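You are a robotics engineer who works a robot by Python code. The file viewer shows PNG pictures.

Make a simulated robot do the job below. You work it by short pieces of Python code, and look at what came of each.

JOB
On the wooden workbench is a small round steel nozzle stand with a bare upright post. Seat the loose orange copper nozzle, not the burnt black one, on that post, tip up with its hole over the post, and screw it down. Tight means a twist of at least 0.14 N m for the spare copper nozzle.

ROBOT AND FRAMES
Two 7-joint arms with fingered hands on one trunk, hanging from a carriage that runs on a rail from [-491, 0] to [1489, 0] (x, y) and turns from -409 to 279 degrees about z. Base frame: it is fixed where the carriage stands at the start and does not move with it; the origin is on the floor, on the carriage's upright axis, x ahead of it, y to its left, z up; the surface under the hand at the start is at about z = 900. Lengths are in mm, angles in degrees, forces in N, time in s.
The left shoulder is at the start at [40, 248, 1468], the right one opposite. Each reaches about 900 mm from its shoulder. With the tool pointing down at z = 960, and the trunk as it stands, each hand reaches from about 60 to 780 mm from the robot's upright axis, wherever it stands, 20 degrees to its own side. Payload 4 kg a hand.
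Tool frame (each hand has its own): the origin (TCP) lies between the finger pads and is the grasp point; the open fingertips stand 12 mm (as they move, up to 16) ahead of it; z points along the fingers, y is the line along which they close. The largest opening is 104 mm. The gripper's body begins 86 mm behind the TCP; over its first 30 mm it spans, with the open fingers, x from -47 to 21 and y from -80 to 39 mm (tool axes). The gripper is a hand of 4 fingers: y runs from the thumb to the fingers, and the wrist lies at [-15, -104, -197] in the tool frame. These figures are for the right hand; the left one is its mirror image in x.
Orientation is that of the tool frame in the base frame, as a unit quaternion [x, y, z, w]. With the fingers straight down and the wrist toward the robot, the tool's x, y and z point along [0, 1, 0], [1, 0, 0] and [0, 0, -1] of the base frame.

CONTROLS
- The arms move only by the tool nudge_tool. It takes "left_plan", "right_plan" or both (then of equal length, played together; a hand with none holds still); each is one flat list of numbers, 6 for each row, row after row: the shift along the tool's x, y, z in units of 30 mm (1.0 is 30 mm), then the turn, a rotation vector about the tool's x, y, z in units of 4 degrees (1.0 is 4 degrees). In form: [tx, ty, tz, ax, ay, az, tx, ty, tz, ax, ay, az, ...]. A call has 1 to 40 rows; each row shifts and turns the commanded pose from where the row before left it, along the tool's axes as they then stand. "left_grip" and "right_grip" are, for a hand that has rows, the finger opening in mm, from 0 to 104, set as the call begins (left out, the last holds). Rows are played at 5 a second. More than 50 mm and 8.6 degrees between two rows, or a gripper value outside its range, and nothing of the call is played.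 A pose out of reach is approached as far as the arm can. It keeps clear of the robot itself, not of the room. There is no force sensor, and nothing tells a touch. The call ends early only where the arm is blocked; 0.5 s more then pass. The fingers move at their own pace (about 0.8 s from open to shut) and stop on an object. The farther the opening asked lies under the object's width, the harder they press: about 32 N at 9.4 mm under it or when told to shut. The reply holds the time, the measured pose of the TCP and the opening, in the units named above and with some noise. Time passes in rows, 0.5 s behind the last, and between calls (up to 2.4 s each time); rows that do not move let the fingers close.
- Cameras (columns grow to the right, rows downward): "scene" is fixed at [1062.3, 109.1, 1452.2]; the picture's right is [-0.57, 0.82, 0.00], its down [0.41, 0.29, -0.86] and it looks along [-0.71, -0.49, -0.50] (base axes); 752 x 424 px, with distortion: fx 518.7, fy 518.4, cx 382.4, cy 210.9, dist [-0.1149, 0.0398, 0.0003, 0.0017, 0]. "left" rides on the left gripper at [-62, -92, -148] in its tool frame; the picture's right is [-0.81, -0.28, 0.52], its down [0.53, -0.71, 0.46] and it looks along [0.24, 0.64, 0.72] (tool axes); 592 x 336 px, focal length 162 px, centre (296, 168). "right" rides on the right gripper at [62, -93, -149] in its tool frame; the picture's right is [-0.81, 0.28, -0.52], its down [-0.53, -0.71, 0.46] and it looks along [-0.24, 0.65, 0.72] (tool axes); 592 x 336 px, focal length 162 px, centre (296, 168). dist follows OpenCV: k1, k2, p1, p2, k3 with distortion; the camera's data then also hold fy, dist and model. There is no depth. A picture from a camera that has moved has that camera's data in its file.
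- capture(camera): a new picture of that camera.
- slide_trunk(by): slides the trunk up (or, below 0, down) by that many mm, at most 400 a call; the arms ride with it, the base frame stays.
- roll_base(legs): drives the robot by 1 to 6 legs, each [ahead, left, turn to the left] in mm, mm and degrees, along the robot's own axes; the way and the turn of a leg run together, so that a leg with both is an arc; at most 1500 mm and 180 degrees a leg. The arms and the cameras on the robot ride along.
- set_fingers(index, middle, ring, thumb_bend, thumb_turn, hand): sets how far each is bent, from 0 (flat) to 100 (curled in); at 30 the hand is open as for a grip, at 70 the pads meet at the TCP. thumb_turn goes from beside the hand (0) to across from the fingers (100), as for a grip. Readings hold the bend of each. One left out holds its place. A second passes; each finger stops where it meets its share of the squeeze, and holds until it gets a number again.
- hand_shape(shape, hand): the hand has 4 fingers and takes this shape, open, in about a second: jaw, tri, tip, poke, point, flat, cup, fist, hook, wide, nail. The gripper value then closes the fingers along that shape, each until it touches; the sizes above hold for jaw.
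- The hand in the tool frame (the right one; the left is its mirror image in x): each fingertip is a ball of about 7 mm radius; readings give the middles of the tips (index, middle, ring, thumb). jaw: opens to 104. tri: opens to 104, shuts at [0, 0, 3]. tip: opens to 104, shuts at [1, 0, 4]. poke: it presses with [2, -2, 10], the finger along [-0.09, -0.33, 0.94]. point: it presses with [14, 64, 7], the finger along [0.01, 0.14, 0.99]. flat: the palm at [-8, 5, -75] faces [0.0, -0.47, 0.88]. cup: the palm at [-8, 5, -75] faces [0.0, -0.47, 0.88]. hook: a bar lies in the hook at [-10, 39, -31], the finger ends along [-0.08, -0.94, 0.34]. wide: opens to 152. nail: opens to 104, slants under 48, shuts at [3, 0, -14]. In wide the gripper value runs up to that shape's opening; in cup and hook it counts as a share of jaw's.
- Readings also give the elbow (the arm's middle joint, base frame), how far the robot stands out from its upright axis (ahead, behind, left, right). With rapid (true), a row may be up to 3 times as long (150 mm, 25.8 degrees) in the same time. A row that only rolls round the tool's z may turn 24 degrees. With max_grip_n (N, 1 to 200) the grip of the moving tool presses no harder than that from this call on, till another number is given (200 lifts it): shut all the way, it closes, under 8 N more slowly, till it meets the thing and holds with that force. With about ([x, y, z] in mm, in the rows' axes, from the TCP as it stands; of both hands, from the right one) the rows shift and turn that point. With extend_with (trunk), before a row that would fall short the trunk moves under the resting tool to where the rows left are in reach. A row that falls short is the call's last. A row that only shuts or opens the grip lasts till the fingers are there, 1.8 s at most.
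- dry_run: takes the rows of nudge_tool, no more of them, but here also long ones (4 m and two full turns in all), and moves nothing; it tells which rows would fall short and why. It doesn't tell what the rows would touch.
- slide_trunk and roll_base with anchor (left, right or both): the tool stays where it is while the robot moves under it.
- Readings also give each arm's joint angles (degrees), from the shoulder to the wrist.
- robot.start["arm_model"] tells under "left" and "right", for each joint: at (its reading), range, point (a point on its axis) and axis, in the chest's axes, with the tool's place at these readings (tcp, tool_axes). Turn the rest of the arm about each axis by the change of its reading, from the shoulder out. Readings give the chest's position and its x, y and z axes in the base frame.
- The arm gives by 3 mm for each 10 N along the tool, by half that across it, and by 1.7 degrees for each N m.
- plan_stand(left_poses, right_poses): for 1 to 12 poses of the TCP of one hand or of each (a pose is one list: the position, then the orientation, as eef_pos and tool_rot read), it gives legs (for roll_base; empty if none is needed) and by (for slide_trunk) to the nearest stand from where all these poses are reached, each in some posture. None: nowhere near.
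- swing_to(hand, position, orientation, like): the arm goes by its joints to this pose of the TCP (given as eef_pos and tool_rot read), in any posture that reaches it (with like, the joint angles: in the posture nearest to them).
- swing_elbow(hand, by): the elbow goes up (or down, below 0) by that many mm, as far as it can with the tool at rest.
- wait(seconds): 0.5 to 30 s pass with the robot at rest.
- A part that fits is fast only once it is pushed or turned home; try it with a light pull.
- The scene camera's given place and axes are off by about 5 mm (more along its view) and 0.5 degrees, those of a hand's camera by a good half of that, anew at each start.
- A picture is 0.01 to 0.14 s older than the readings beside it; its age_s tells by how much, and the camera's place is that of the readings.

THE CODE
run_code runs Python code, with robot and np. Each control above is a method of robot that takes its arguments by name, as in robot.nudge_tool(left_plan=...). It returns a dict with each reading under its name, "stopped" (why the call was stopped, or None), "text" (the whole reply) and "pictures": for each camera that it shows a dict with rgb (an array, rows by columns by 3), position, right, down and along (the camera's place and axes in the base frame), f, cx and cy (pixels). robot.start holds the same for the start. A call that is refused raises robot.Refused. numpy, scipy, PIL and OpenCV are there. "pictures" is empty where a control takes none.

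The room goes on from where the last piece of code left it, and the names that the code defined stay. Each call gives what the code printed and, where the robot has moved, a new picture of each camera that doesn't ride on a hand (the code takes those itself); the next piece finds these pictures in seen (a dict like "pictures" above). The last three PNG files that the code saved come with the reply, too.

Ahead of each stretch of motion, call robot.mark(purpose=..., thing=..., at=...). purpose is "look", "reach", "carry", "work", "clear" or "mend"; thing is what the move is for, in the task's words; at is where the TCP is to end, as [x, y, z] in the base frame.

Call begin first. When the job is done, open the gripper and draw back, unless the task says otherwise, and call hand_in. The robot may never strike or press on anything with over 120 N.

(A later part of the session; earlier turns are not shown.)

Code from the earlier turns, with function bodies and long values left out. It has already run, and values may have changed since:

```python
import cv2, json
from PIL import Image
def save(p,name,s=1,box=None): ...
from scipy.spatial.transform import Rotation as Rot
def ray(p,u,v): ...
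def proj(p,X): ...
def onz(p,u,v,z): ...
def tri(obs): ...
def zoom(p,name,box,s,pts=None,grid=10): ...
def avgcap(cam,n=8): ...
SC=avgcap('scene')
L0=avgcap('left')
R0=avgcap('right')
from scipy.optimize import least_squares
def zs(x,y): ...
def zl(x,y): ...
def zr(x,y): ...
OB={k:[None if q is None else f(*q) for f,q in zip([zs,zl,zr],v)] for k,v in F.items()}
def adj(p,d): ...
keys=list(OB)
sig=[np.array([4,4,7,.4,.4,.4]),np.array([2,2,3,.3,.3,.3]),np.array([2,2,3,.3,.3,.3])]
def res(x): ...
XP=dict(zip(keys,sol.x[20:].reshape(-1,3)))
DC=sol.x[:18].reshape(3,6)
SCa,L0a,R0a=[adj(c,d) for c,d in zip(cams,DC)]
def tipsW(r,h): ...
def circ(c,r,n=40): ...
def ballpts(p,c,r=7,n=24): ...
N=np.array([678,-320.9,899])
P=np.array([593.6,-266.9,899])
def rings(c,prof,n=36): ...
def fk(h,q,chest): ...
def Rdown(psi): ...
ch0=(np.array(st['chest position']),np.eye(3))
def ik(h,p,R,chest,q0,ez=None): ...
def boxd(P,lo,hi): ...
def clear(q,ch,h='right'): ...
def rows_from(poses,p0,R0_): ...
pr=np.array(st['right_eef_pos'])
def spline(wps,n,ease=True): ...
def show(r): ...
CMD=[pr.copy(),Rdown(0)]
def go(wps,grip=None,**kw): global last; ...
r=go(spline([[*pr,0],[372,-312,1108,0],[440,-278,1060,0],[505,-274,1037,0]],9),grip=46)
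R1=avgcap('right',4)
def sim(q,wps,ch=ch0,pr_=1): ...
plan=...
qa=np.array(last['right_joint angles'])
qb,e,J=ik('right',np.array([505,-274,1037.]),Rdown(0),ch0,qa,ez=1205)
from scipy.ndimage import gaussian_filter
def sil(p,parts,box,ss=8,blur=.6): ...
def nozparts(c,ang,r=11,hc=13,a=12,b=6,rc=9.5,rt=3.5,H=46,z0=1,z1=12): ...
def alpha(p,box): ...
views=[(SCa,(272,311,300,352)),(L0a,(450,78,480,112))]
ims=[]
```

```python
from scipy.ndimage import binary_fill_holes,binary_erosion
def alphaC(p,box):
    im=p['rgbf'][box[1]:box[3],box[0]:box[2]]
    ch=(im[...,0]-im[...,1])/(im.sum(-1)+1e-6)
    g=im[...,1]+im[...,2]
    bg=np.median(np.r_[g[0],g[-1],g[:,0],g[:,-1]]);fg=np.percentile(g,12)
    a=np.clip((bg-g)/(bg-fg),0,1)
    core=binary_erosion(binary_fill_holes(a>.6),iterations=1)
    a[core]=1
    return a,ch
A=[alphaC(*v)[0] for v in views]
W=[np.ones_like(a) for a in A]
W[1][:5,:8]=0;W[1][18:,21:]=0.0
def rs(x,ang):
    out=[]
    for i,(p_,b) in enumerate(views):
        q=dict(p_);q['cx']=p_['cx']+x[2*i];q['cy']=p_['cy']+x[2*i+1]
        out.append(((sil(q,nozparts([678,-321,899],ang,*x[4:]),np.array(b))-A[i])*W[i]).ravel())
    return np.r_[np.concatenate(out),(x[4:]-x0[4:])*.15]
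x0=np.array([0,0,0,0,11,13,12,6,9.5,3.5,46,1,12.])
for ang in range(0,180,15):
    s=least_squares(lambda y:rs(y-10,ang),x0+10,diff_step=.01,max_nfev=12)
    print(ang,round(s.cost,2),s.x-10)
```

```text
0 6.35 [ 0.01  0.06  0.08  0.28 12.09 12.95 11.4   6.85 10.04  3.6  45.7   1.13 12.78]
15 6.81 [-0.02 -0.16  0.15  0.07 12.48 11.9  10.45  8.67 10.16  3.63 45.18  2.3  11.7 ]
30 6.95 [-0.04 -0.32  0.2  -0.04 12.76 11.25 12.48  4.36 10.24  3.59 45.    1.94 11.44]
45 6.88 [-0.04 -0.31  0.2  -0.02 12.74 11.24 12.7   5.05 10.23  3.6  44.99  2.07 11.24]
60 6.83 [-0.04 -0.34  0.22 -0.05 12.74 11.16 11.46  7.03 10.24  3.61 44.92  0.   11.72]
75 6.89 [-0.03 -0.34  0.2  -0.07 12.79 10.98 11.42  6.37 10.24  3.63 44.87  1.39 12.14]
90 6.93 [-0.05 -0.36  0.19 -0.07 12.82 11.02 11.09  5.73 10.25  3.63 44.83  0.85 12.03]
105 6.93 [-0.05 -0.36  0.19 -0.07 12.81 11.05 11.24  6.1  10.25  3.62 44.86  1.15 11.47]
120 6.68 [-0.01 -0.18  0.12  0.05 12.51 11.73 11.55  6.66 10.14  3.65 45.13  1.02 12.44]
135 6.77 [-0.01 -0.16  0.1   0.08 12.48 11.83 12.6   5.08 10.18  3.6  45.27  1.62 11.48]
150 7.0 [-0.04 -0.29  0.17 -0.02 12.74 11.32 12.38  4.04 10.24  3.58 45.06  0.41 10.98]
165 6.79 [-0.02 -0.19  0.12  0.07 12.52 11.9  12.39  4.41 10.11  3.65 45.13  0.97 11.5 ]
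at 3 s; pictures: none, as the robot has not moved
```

```python
r=go(spline([[505,-274,1037,0],[600,-297,1012,0],[660,-316,985,0],[678,-321,962,0]],8))
show(r)
R2=avgcap('right',4);S2=avgcap('scene',4);L2=avgcap('left',4)
def fixc(p,cam):
    q=dict(p)
    if cam!='scene':q['cx']=295.5;q['cy']=167.5
    return adj(q,DC[['scene','left','right'].index(cam)])
R1a=fixc(R1,'right');R2a=fixc(R2,'right');S2a=fixc(S2,'scene');L2a=fixc(L2,'left')
M=np.vstack([rings(N,[(12,0),(12,13),(3.5,46)],24),rings(P,[(27,0),(27,18),(8,18),(8,28)],24)])
zoom(R2a,'r.png',(180,140,330,280),8,np.vstack([proj(R2a,M)]+[ballpts(R2a,c) for c in tipsW(r,'right')]))
zoom(S2a,'s.png',(230,250,380,360),9,np.vstack([ballpts(S2a,c) for c in tipsW(r,'right')]))
zoom(L2a,'l.png',(430,20,540,160),7,np.vstack([ballpts(L2a,c) for c in tipsW(r,'right')]))
print(clear(np.array(r['right_joint angles']),ch0))
```

```text
stopped None
time 5.3
right_eef_pos [676.6, -319.3, 961.5]
right_tool_rot [0.707, 0.707, 0.0, -0.002]
right_gripper_width 46.3
right_bend [52.0, 53.0, 95.0, 51.0, 100.0]
right_fingertips [[8.3, 29.6, 4.5], [-7.9, 30.0, 4.2], [-25.2, -6.7, -54.7], [-0.2, -31.5, 3.4]]
right_joint angles [41.9, 33.1, -52.3, 57.9, 38.7, -40.3, 24.6]
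right_elbow [242.2, -404.3, 1269.1]
chest position [-1.0, -0.4, 1468.0]
left_eef_pos [550.0, 15.7, 1116.4]
psi 0.00022925235226148926 z [  -2.83    2.83 -999.99]
{'shelf': 16, 'bottle': 85, 'visor': 83, 'wall': 185}
at 5 s; pictures: scene, r.png, s.png, l.png
```

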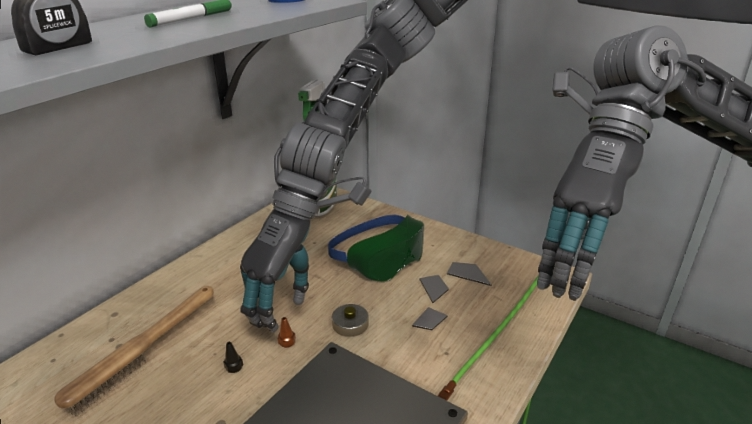

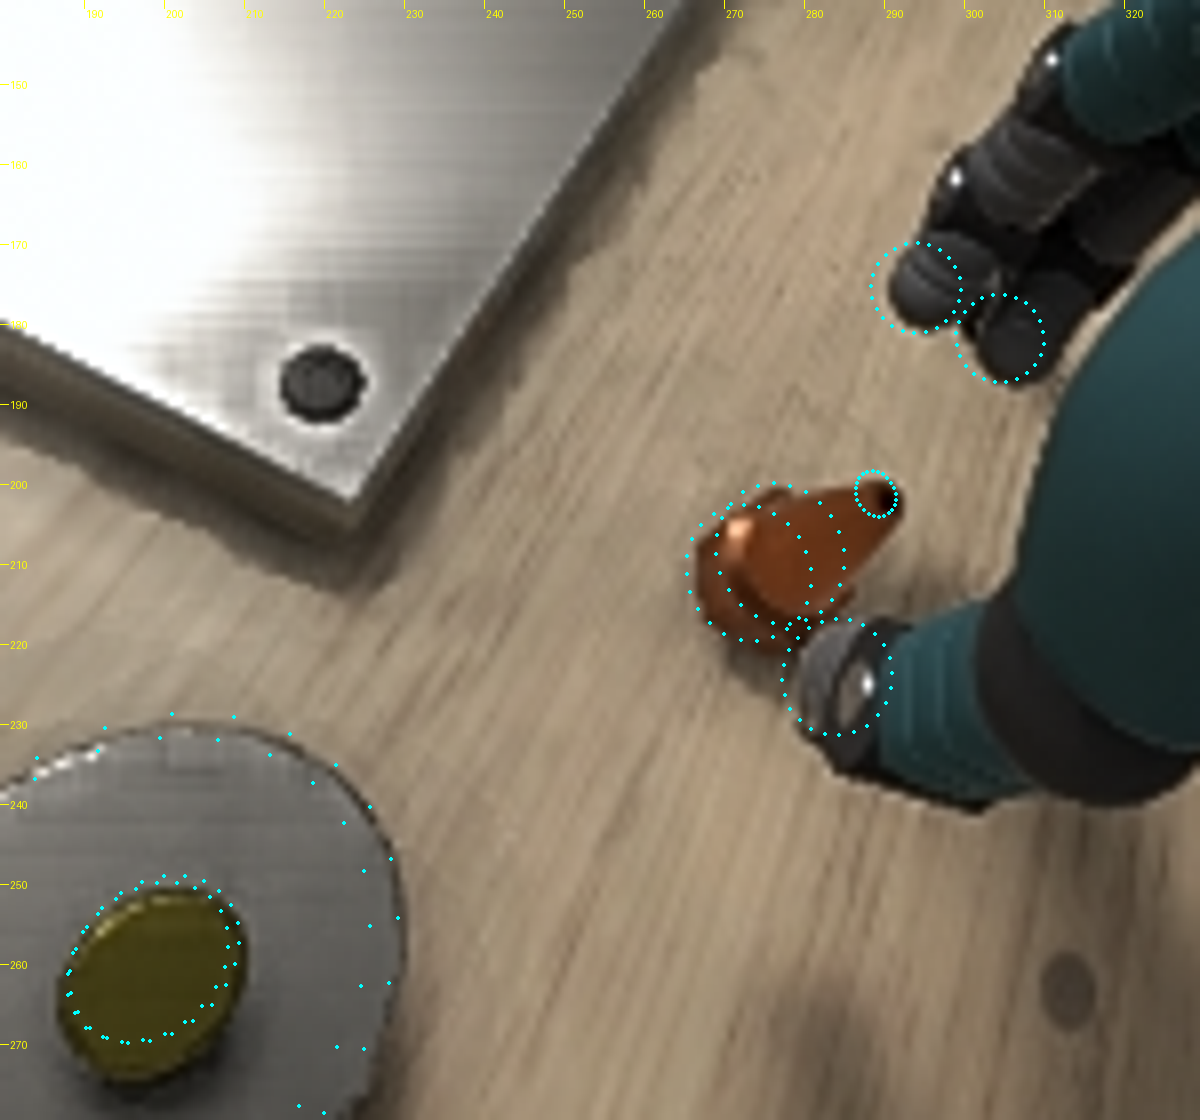

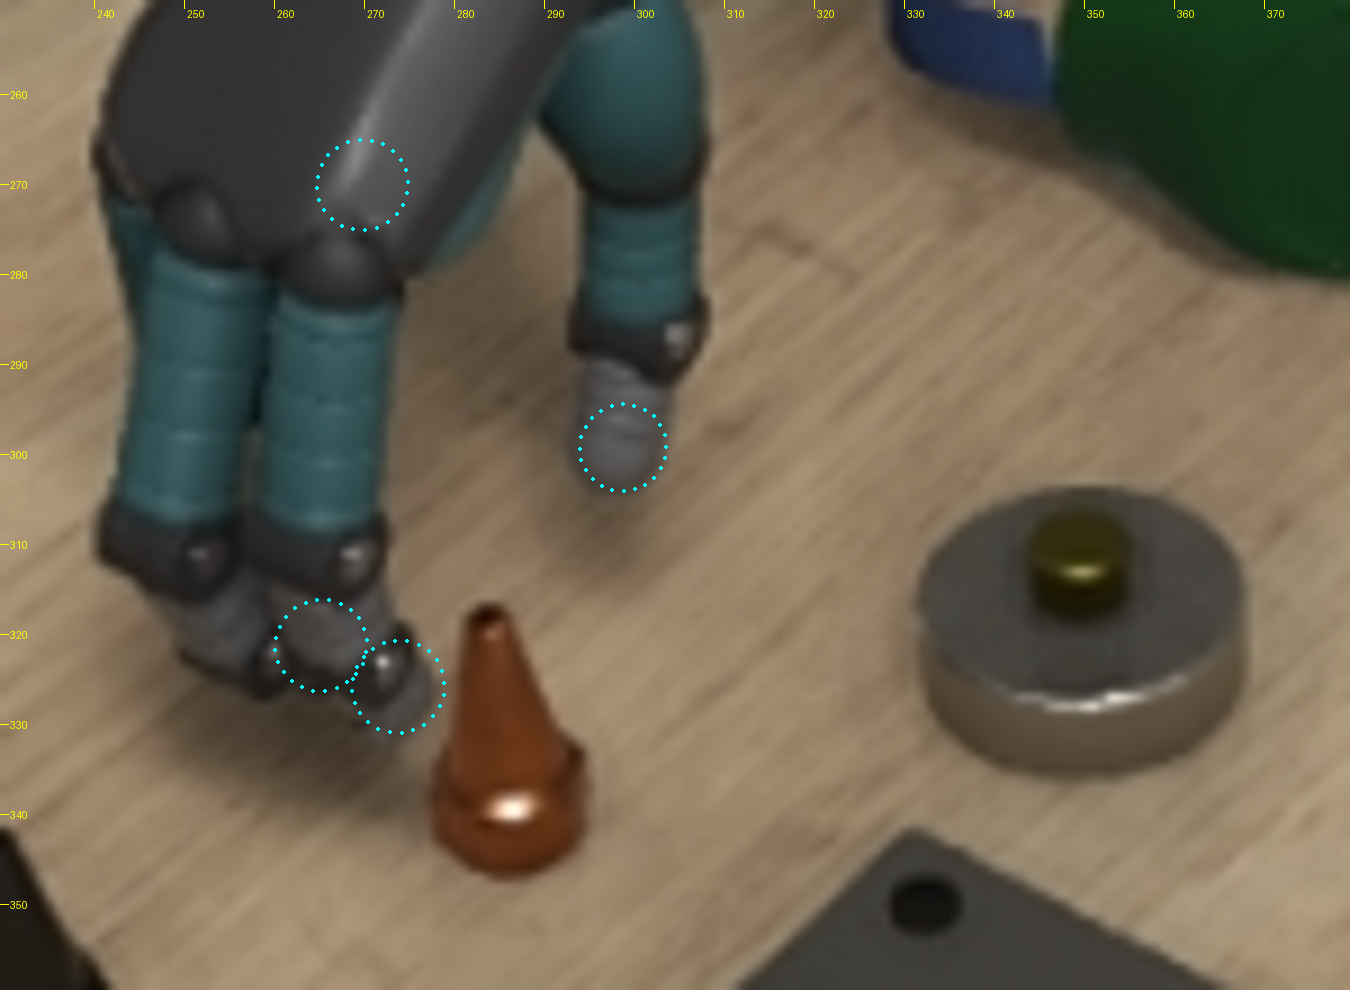

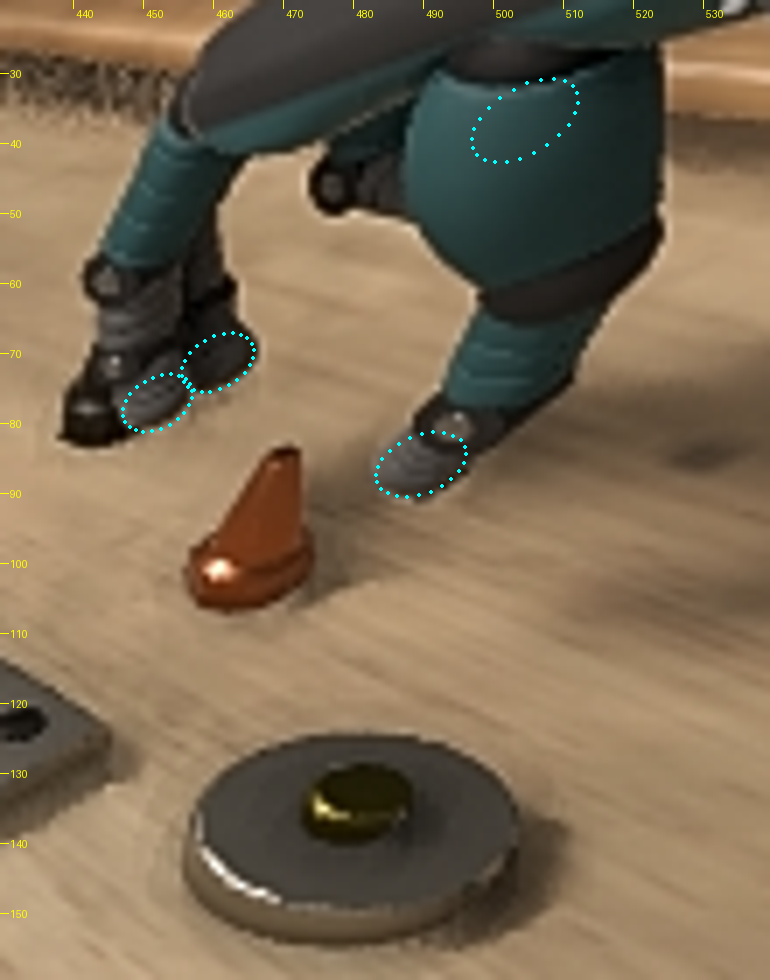

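```python
zoom(R2a,'r.png',(150,215,250,320),10,proj(R2a,np.vstack([rings(P,[(27,18),(8,28)],48)])))
zoom(R2a,'r2.png',(0,0,400,336),4,proj(R2a,np.array(list(XP.values()))),grid=20)
zoom(R1a,'r1.png',(60,40,340,336),5,proj(R1a,np.array(list(XP.values()))),grid=20)
print(R2['position'],R2a['position'])
```

```text
[ 584.2 -257.9 1110.8] [ 583.86 -258.44 1110.53]
at 5 s; pictures: r.png, r2.png, r1.png
```

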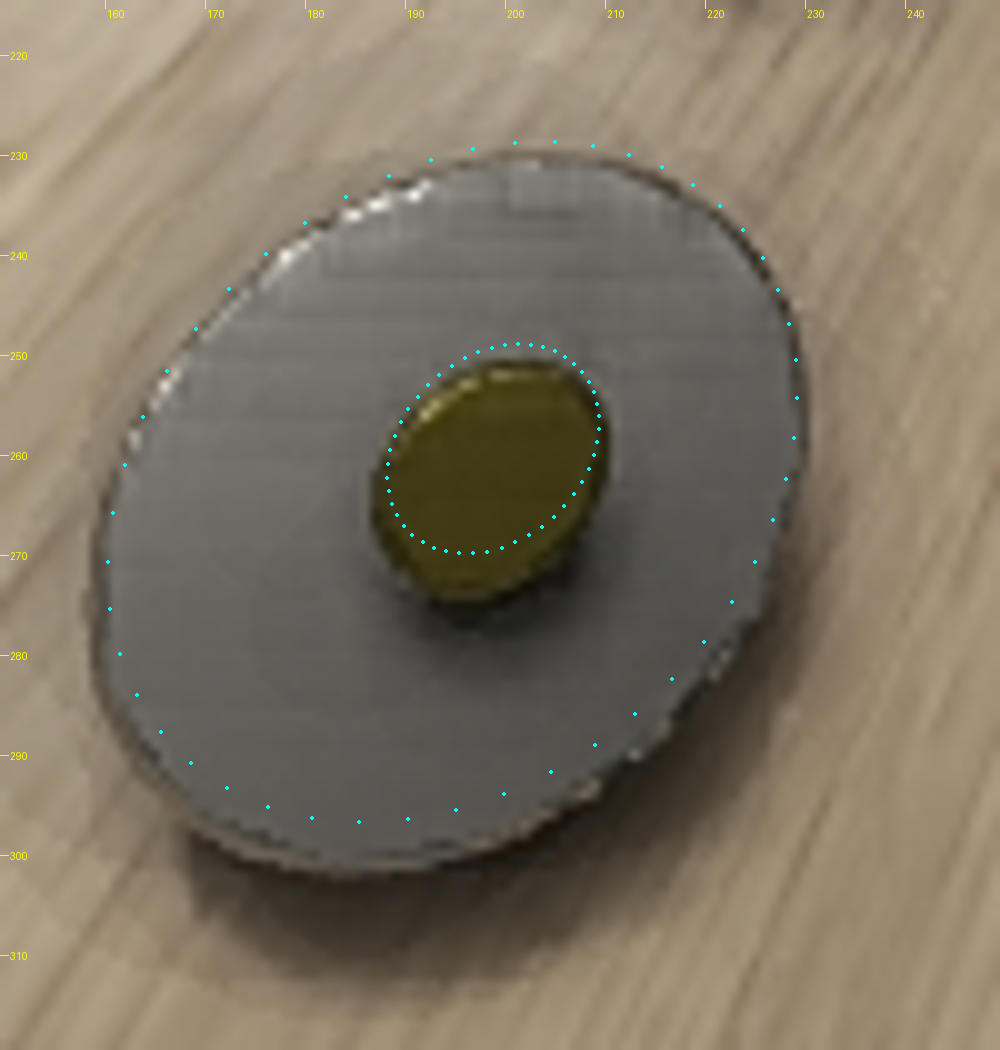

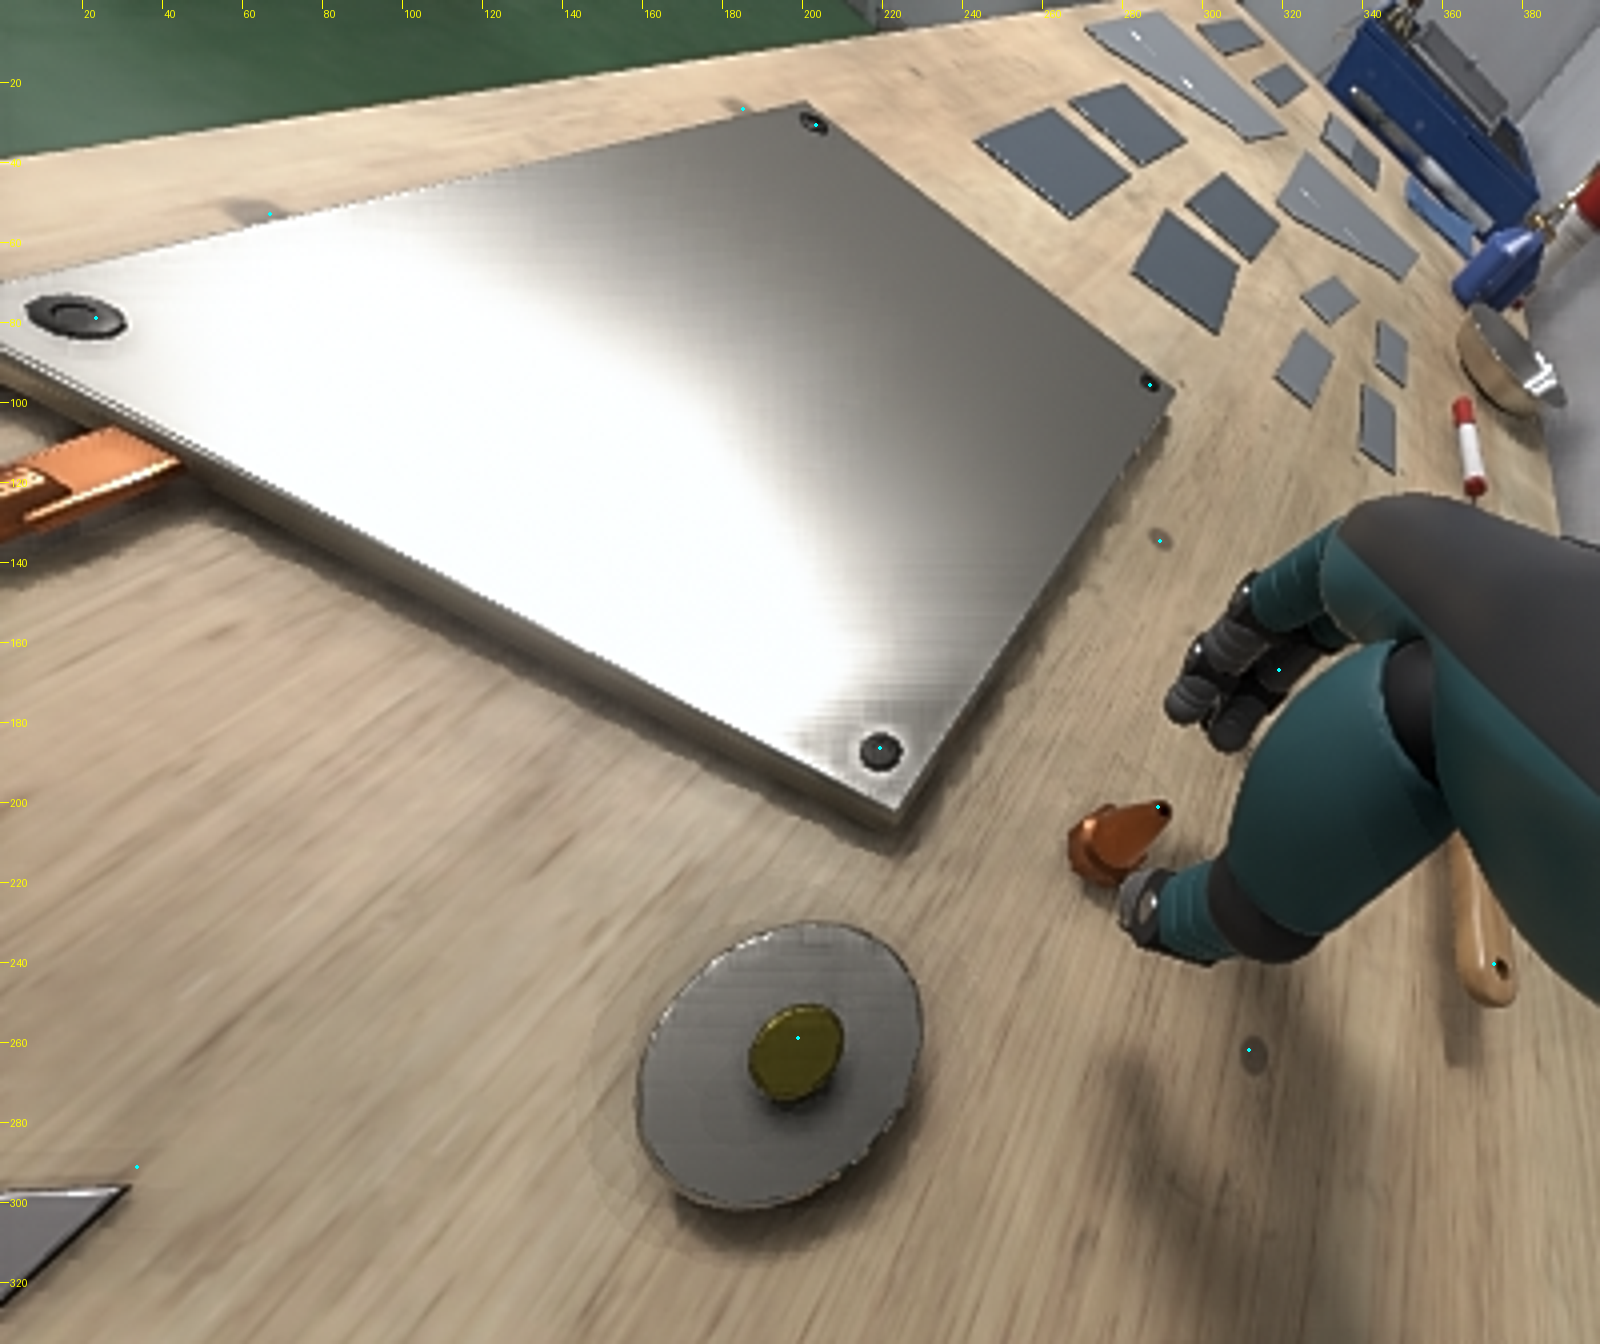

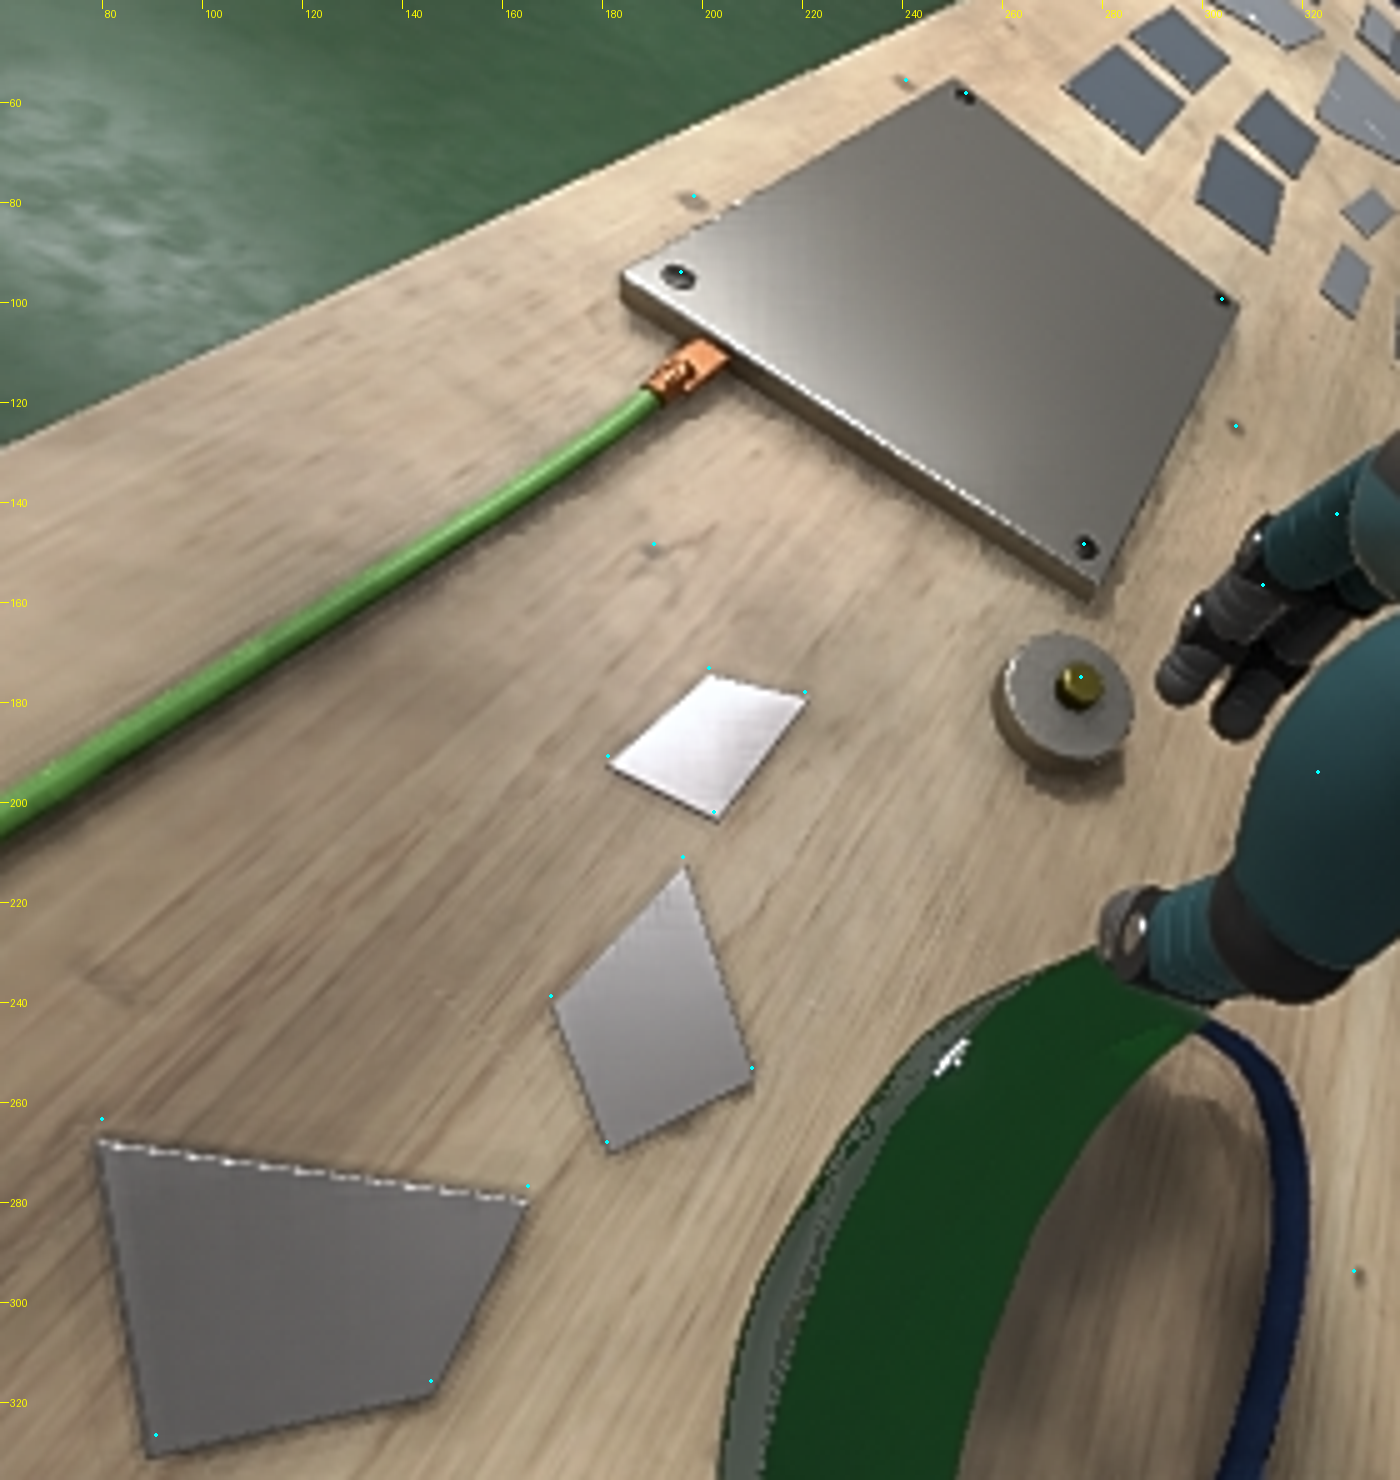

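```python
def z2(x,y):return (x/4-.5,y/4-.5)
def z1(x,y):return (60+x/5-.5,40+y/5-.5)
O2={k:z2(*v) for k,v in dict(hA=(881,751),hB=(76,317),hC=(814,123),hD=(1149,382),K5=(1160,539),K1=(1253,1055),bh=(1501,968),tip=(1163,810),post=(797,1051),s1a=(130,1186)).items()}
O1={k:z1(*v) for k,v in dict(hA=(1086,547),hB=(678,276),hC=(965,95),hD=(1222,299),K5=(1236,427),K6=(692,200),K7=(904,82),K2=(651,551),s1a=(808,700),s1b=(717,821),s1c=(608,765),s1d=(709,675),s2a=(684,866),s2b=(754,1082),s2c=(609,1153),s2d=(552,1003),s3a=(529,1201),s3b=(432,1393),s3c=(148,1457),s3d=(96,1137),K3=(1358,1276),post=(1081,683)).items()}
for c in (R1,R2):c['cx']=295.5;c['cy']=167.5
frames=[(SC,0,{k:v[0] for k,v in OB.items() if v[0] is not None}),(L0,1,{k:v[1] for k,v in OB.items() if v[1] is not None}),(R0,2,{k:v[2] for k,v in OB.items() if v[2] is not None}),(R1,2,O1),(R2,2,O2)]
r2=last;T2=tipsW(r2,'right')
known=[(0,T2[3],(230+622/9-.5,250+449/9-.5)),(0,T2[0],(230+399/9-.5,250+686/9-.5)),(1,T2[3],(430+419/7-.5,20+467/7-.5)),(1,T2[1],(430+220/7-.5,20+362/7-.5)),
(4,T2[0],(180+929/8-.5,140+287/8-.5)),(4,T2[1],(180+1013/8-.5,140+343/8-.5))]
def camsof(x):
    cs=[]
    for i,(c,m,o) in enumerate(frames):
        q=adj(c,x[6*m:6*m+6])
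        if i>=2:q=adj(q,x[20+6*(i-2):26+6*(i-2)])
        cs.append(q)
    return cs
def res2(x):
    cs=camsof(x);X=dict(zip(keys,x[38:].reshape(-1,3)));r=[]
    for c,(_,m,o) in zip(cs,frames):
        r+=list(((proj(c,[X[k] for k in o])-np.array(list(o.values())))/.4).ravel())
    for k in keys:
        if k[0]=='K':r.append((X[k][2]-x[18])/.2)
        if k[0]=='s':r.append((X[k][2]-x[19])/.3)
    for i,Pk,uv in known:r+=list((proj(cs[i],Pk)[0]-uv)/.6)
    for i in range(3):r+=list(x[6*i:6*i+6]/sig[i]);r+=list(x[20+6*i:26+6*i]/[.4,.4,.4,.08,.08,.08])
    return np.array(r)
sol=least_squares(res2,np.r_[DC.ravel(),899,900.4,np.zeros(18),np.array([XP[k] for k in keys]).ravel()],loss='soft_l1')
print(sol.x[:18].reshape(3,6),sol.x[18:20],sol.x[20:38].reshape(3,6),np.std(sol.fun))
XP=dict(zip(keys,sol.x[38:].reshape(-1,3)))
for k in ['hA','hB','tip','post','btip']:print(k,XP[k])
DC=sol.x[:18].reshape(3,6)
SCa,L0a,R0a,R1a,R2a=camsof(sol.x)
zt=sol.x[18]
N=np.r_[XP['tip'][:2],zt];P=np.r_[XP['post'][:2],zt]
M=np.vstack([rings(N,[(12,0),(12,13),(3.5,45.5)],30),rings(P,[(27.5,0),(27.5,17),(9,17),(9,27)],30)])
zoom(R2a,'r.png',(150,165,320,310),8,np.vstack([proj(R2a,M)]+[ballpts(R2a,c) for c in T2]))
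zoom(SCa,'s.png',(270,298,374,352),14,proj(SCa,M))
zoom(L0a,'l.png',(440,75,510,160),11,proj(L0a,M))
```

```text
[[ 3.61 -1.16  4.8  -0.25  0.34  0.2 ]
 [ 1.04 -0.47  1.9  -0.17  0.11 -0.12]
 [-1.5   0.06  2.76 -0.09 -0.07 -0.02]] [898.92 900.38] [[ 0.07  0.19 -0.08  0.   -0.01 -0.12]
 [ 0.03 -0.47  0.05  0.04  0.02  0.04]
 [-0.16  0.14  0.07 -0.06 -0.01  0.03]] 0.4937246764735599
hA [ 664.61 -243.66  915.44]
hB [663.83 -53.94 915.48]
tip [ 677.73 -320.64  945.35]
post [ 593.11 -266.86  926.71]
btip [ 756.97 -348.61  944.69]
at 5 s; pictures: r.png, s.png, l.png
```

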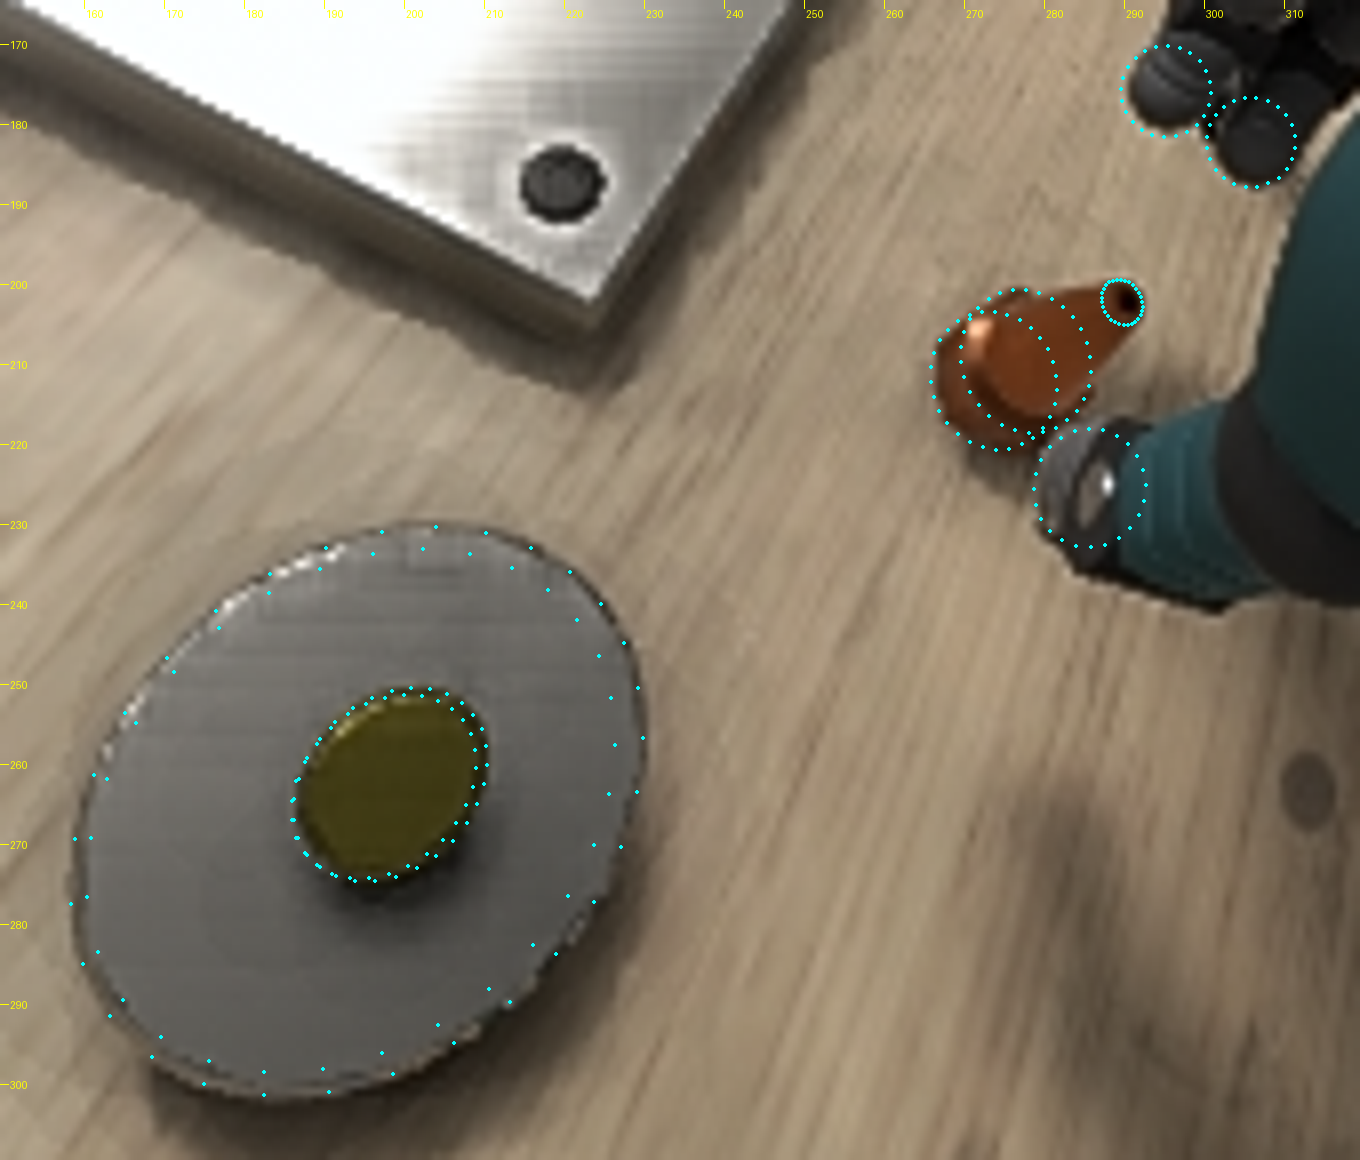

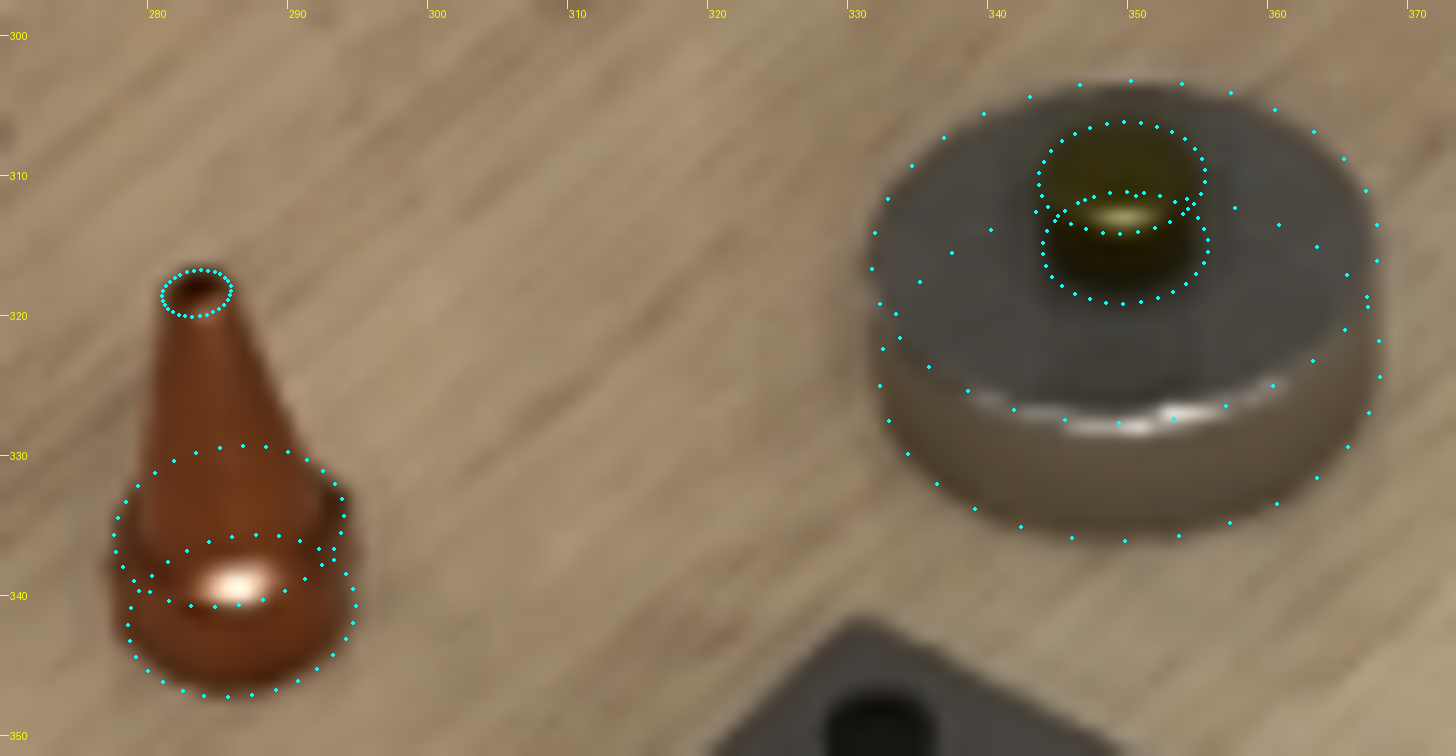

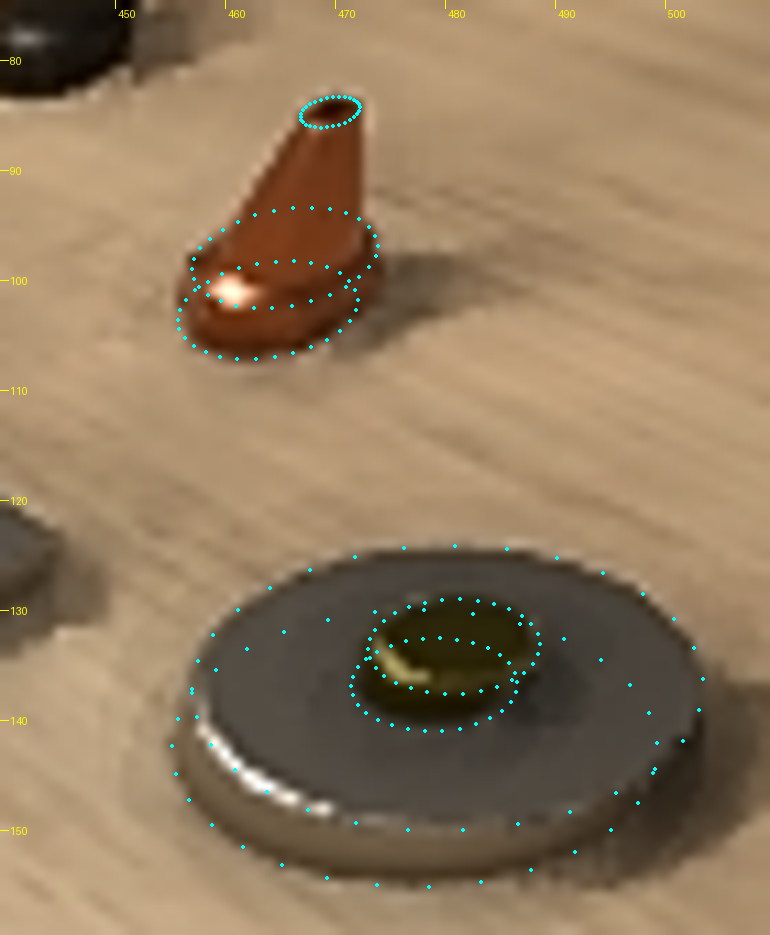

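```python
r=go([[678.5,-321.6,z,0] for z in (953,939,925,916,912.8)])
show(r)
def look(tag,boxes=None,model=None,n=3):
    global Rc,Sc,Lc
    Rc=fixc(avgcap('right',n),'right');Sc=fixc(avgcap('scene',n),'scene');Lc=fixc(avgcap('left',n),'left')
    c=np.array(last['right_eef_pos'])
    out=[]
    for p_,hw,s in ((Rc,40,8),(Sc,40,8),(Lc,40,8)):
        u,v=proj(p_,c)[0].astype(int)
        b=(u-hw,v-hw,u+hw,v+hw)
        zoom(p_,'/tmp/t.png',b,s,None if model is None else proj(p_,model));out.append(np.array(Image.open('/tmp/t.png')))
    Image.fromarray(np.hstack(out)).save(tag+'.png')
look('a')
print(tipsW(r,'right'))
```

```text
stopped None
time 6.8
right_eef_pos [679.0, -321.1, 911.3]
right_tool_rot [0.707, 0.707, 0.0, -0.002]
right_gripper_width 46.3
right_bend [52.0, 53.0, 95.0, 51.0, 100.0]
right_fingertips [[8.3, 29.6, 4.5], [-7.9, 30.0, 4.2], [-25.2, -6.7, -54.7], [-0.2, -31.5, 3.4]]
right_joint angles [42.3, 26.8, -52.8, 44.4, 40.5, -32.3, 19.1]
right_elbow [256.3, -371.6, 1259.6]
chest position [-0.9, -0.4, 1468.0]
left_eef_pos [550.2, 15.7, 1116.5]
psi 0.00022925235226148926 z [  -2.83    2.83 -999.99]
[[ 708.59 -312.79  906.74]
 [ 708.99 -328.99  906.99]
 [ 672.45 -346.45  965.95]
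 [ 647.49 -321.29  907.99]]
at 7 s; pictures: scene, t.png, a.png
```

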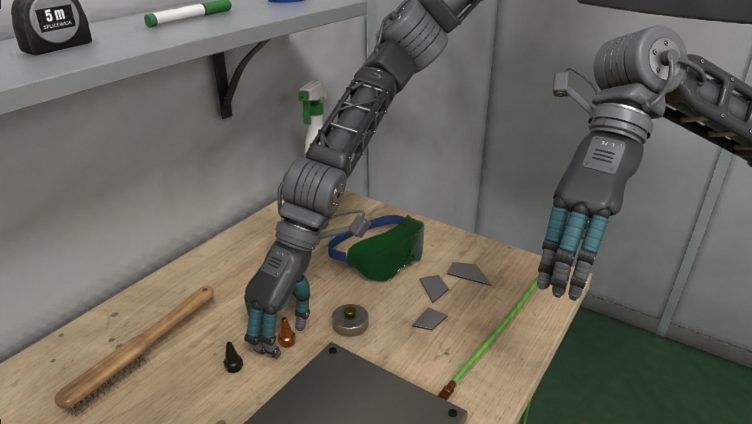

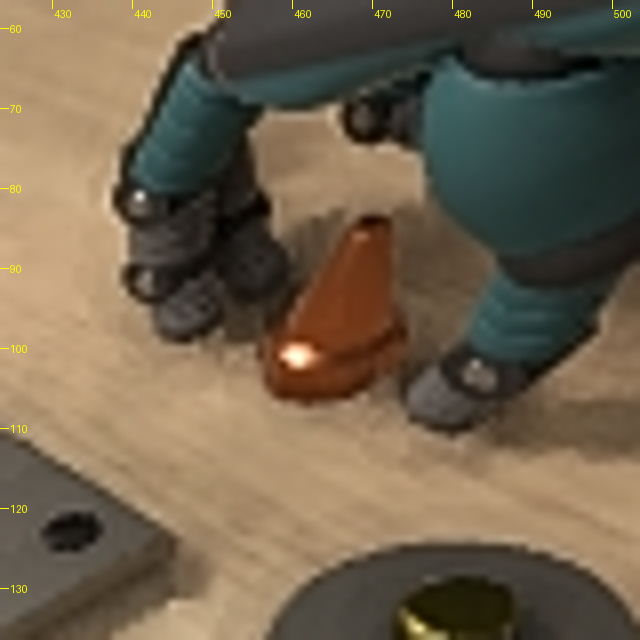

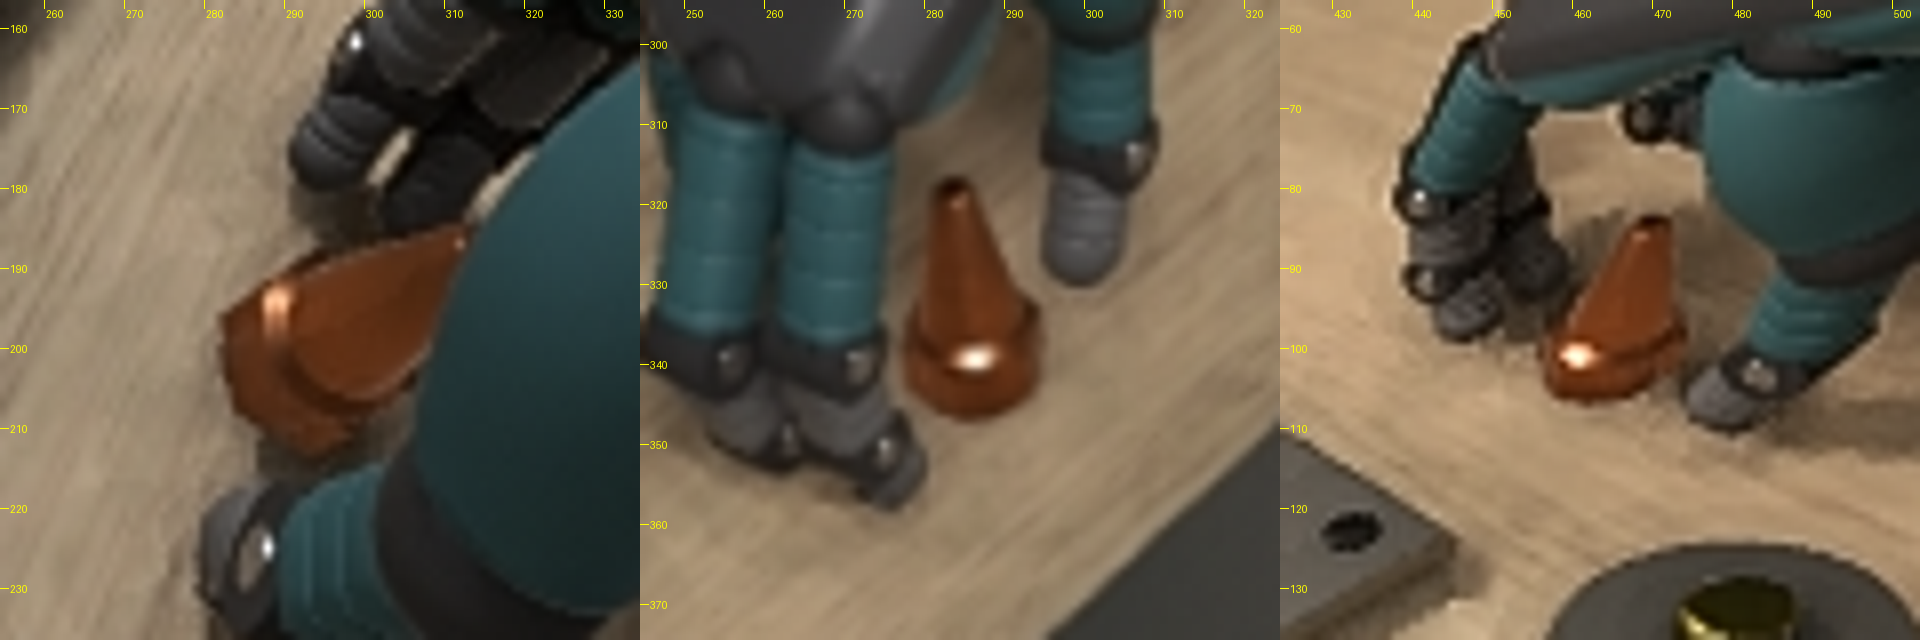

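```python
r=go([[678.2,-321.4,913.6,0]],grip=0,max_grip_n=20)
show(r)
import os
_z=zoom
def look(tag,model=None,n=3,c=None,hw=40,s=8):
    global Rc,Sc,Lc
    Rc=fixc(avgcap('right',n),'right');Sc=fixc(avgcap('scene',n),'scene');Lc=fixc(avgcap('left',n),'left')
    c=np.array(last['right_eef_pos']) if c is None else c
    out=[]
    for p_ in (Rc,Sc,Lc):
        u,v=proj(p_,c)[0].astype(int)
        zoom(p_,'/tmp/t.bmp',(u-hw,v-hw,u+hw,v+hw),s,None if model is None else proj(p_,model));out.append(np.array(Image.open('/tmp/t.bmp')))
    Image.fromarray(np.hstack(out)).save(tag+'.png')
look('a',rings(N,[(12,0),(12,13),(3.5,46)],20))
print(tipsW(r,'right'))
```

```text
stopped None
time 8.5
right_eef_pos [679.3, -321.5, 911.7]
right_tool_rot [0.707, 0.707, 0.0, 0.0]
right_gripper_width 18.2
right_bend [65.0, 66.0, 95.0, 60.0, 100.0]
right_fingertips [[9.2, 14.1, 3.8], [-8.8, 12.0, 3.7], [-25.2, -6.7, -54.7], [0.1, -21.7, 3.1]]
right_joint angles [42.3, 26.8, -52.8, 44.4, 40.4, -32.3, 19.2]
right_elbow [255.7, -372.4, 1257.1]
chest position [-0.8, -0.5, 1468.0]
left_eef_pos [550.3, 15.6, 1116.5]
psi 0.0 z [    0.     0. -1000.]
[[ 693.4 -312.3  907.9]
 [ 691.3 -330.3  908. ]
 [ 672.6 -346.7  966.4]
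 [ 657.6 -321.4  908.6]]
at 8 s; pictures: scene, a.png
```

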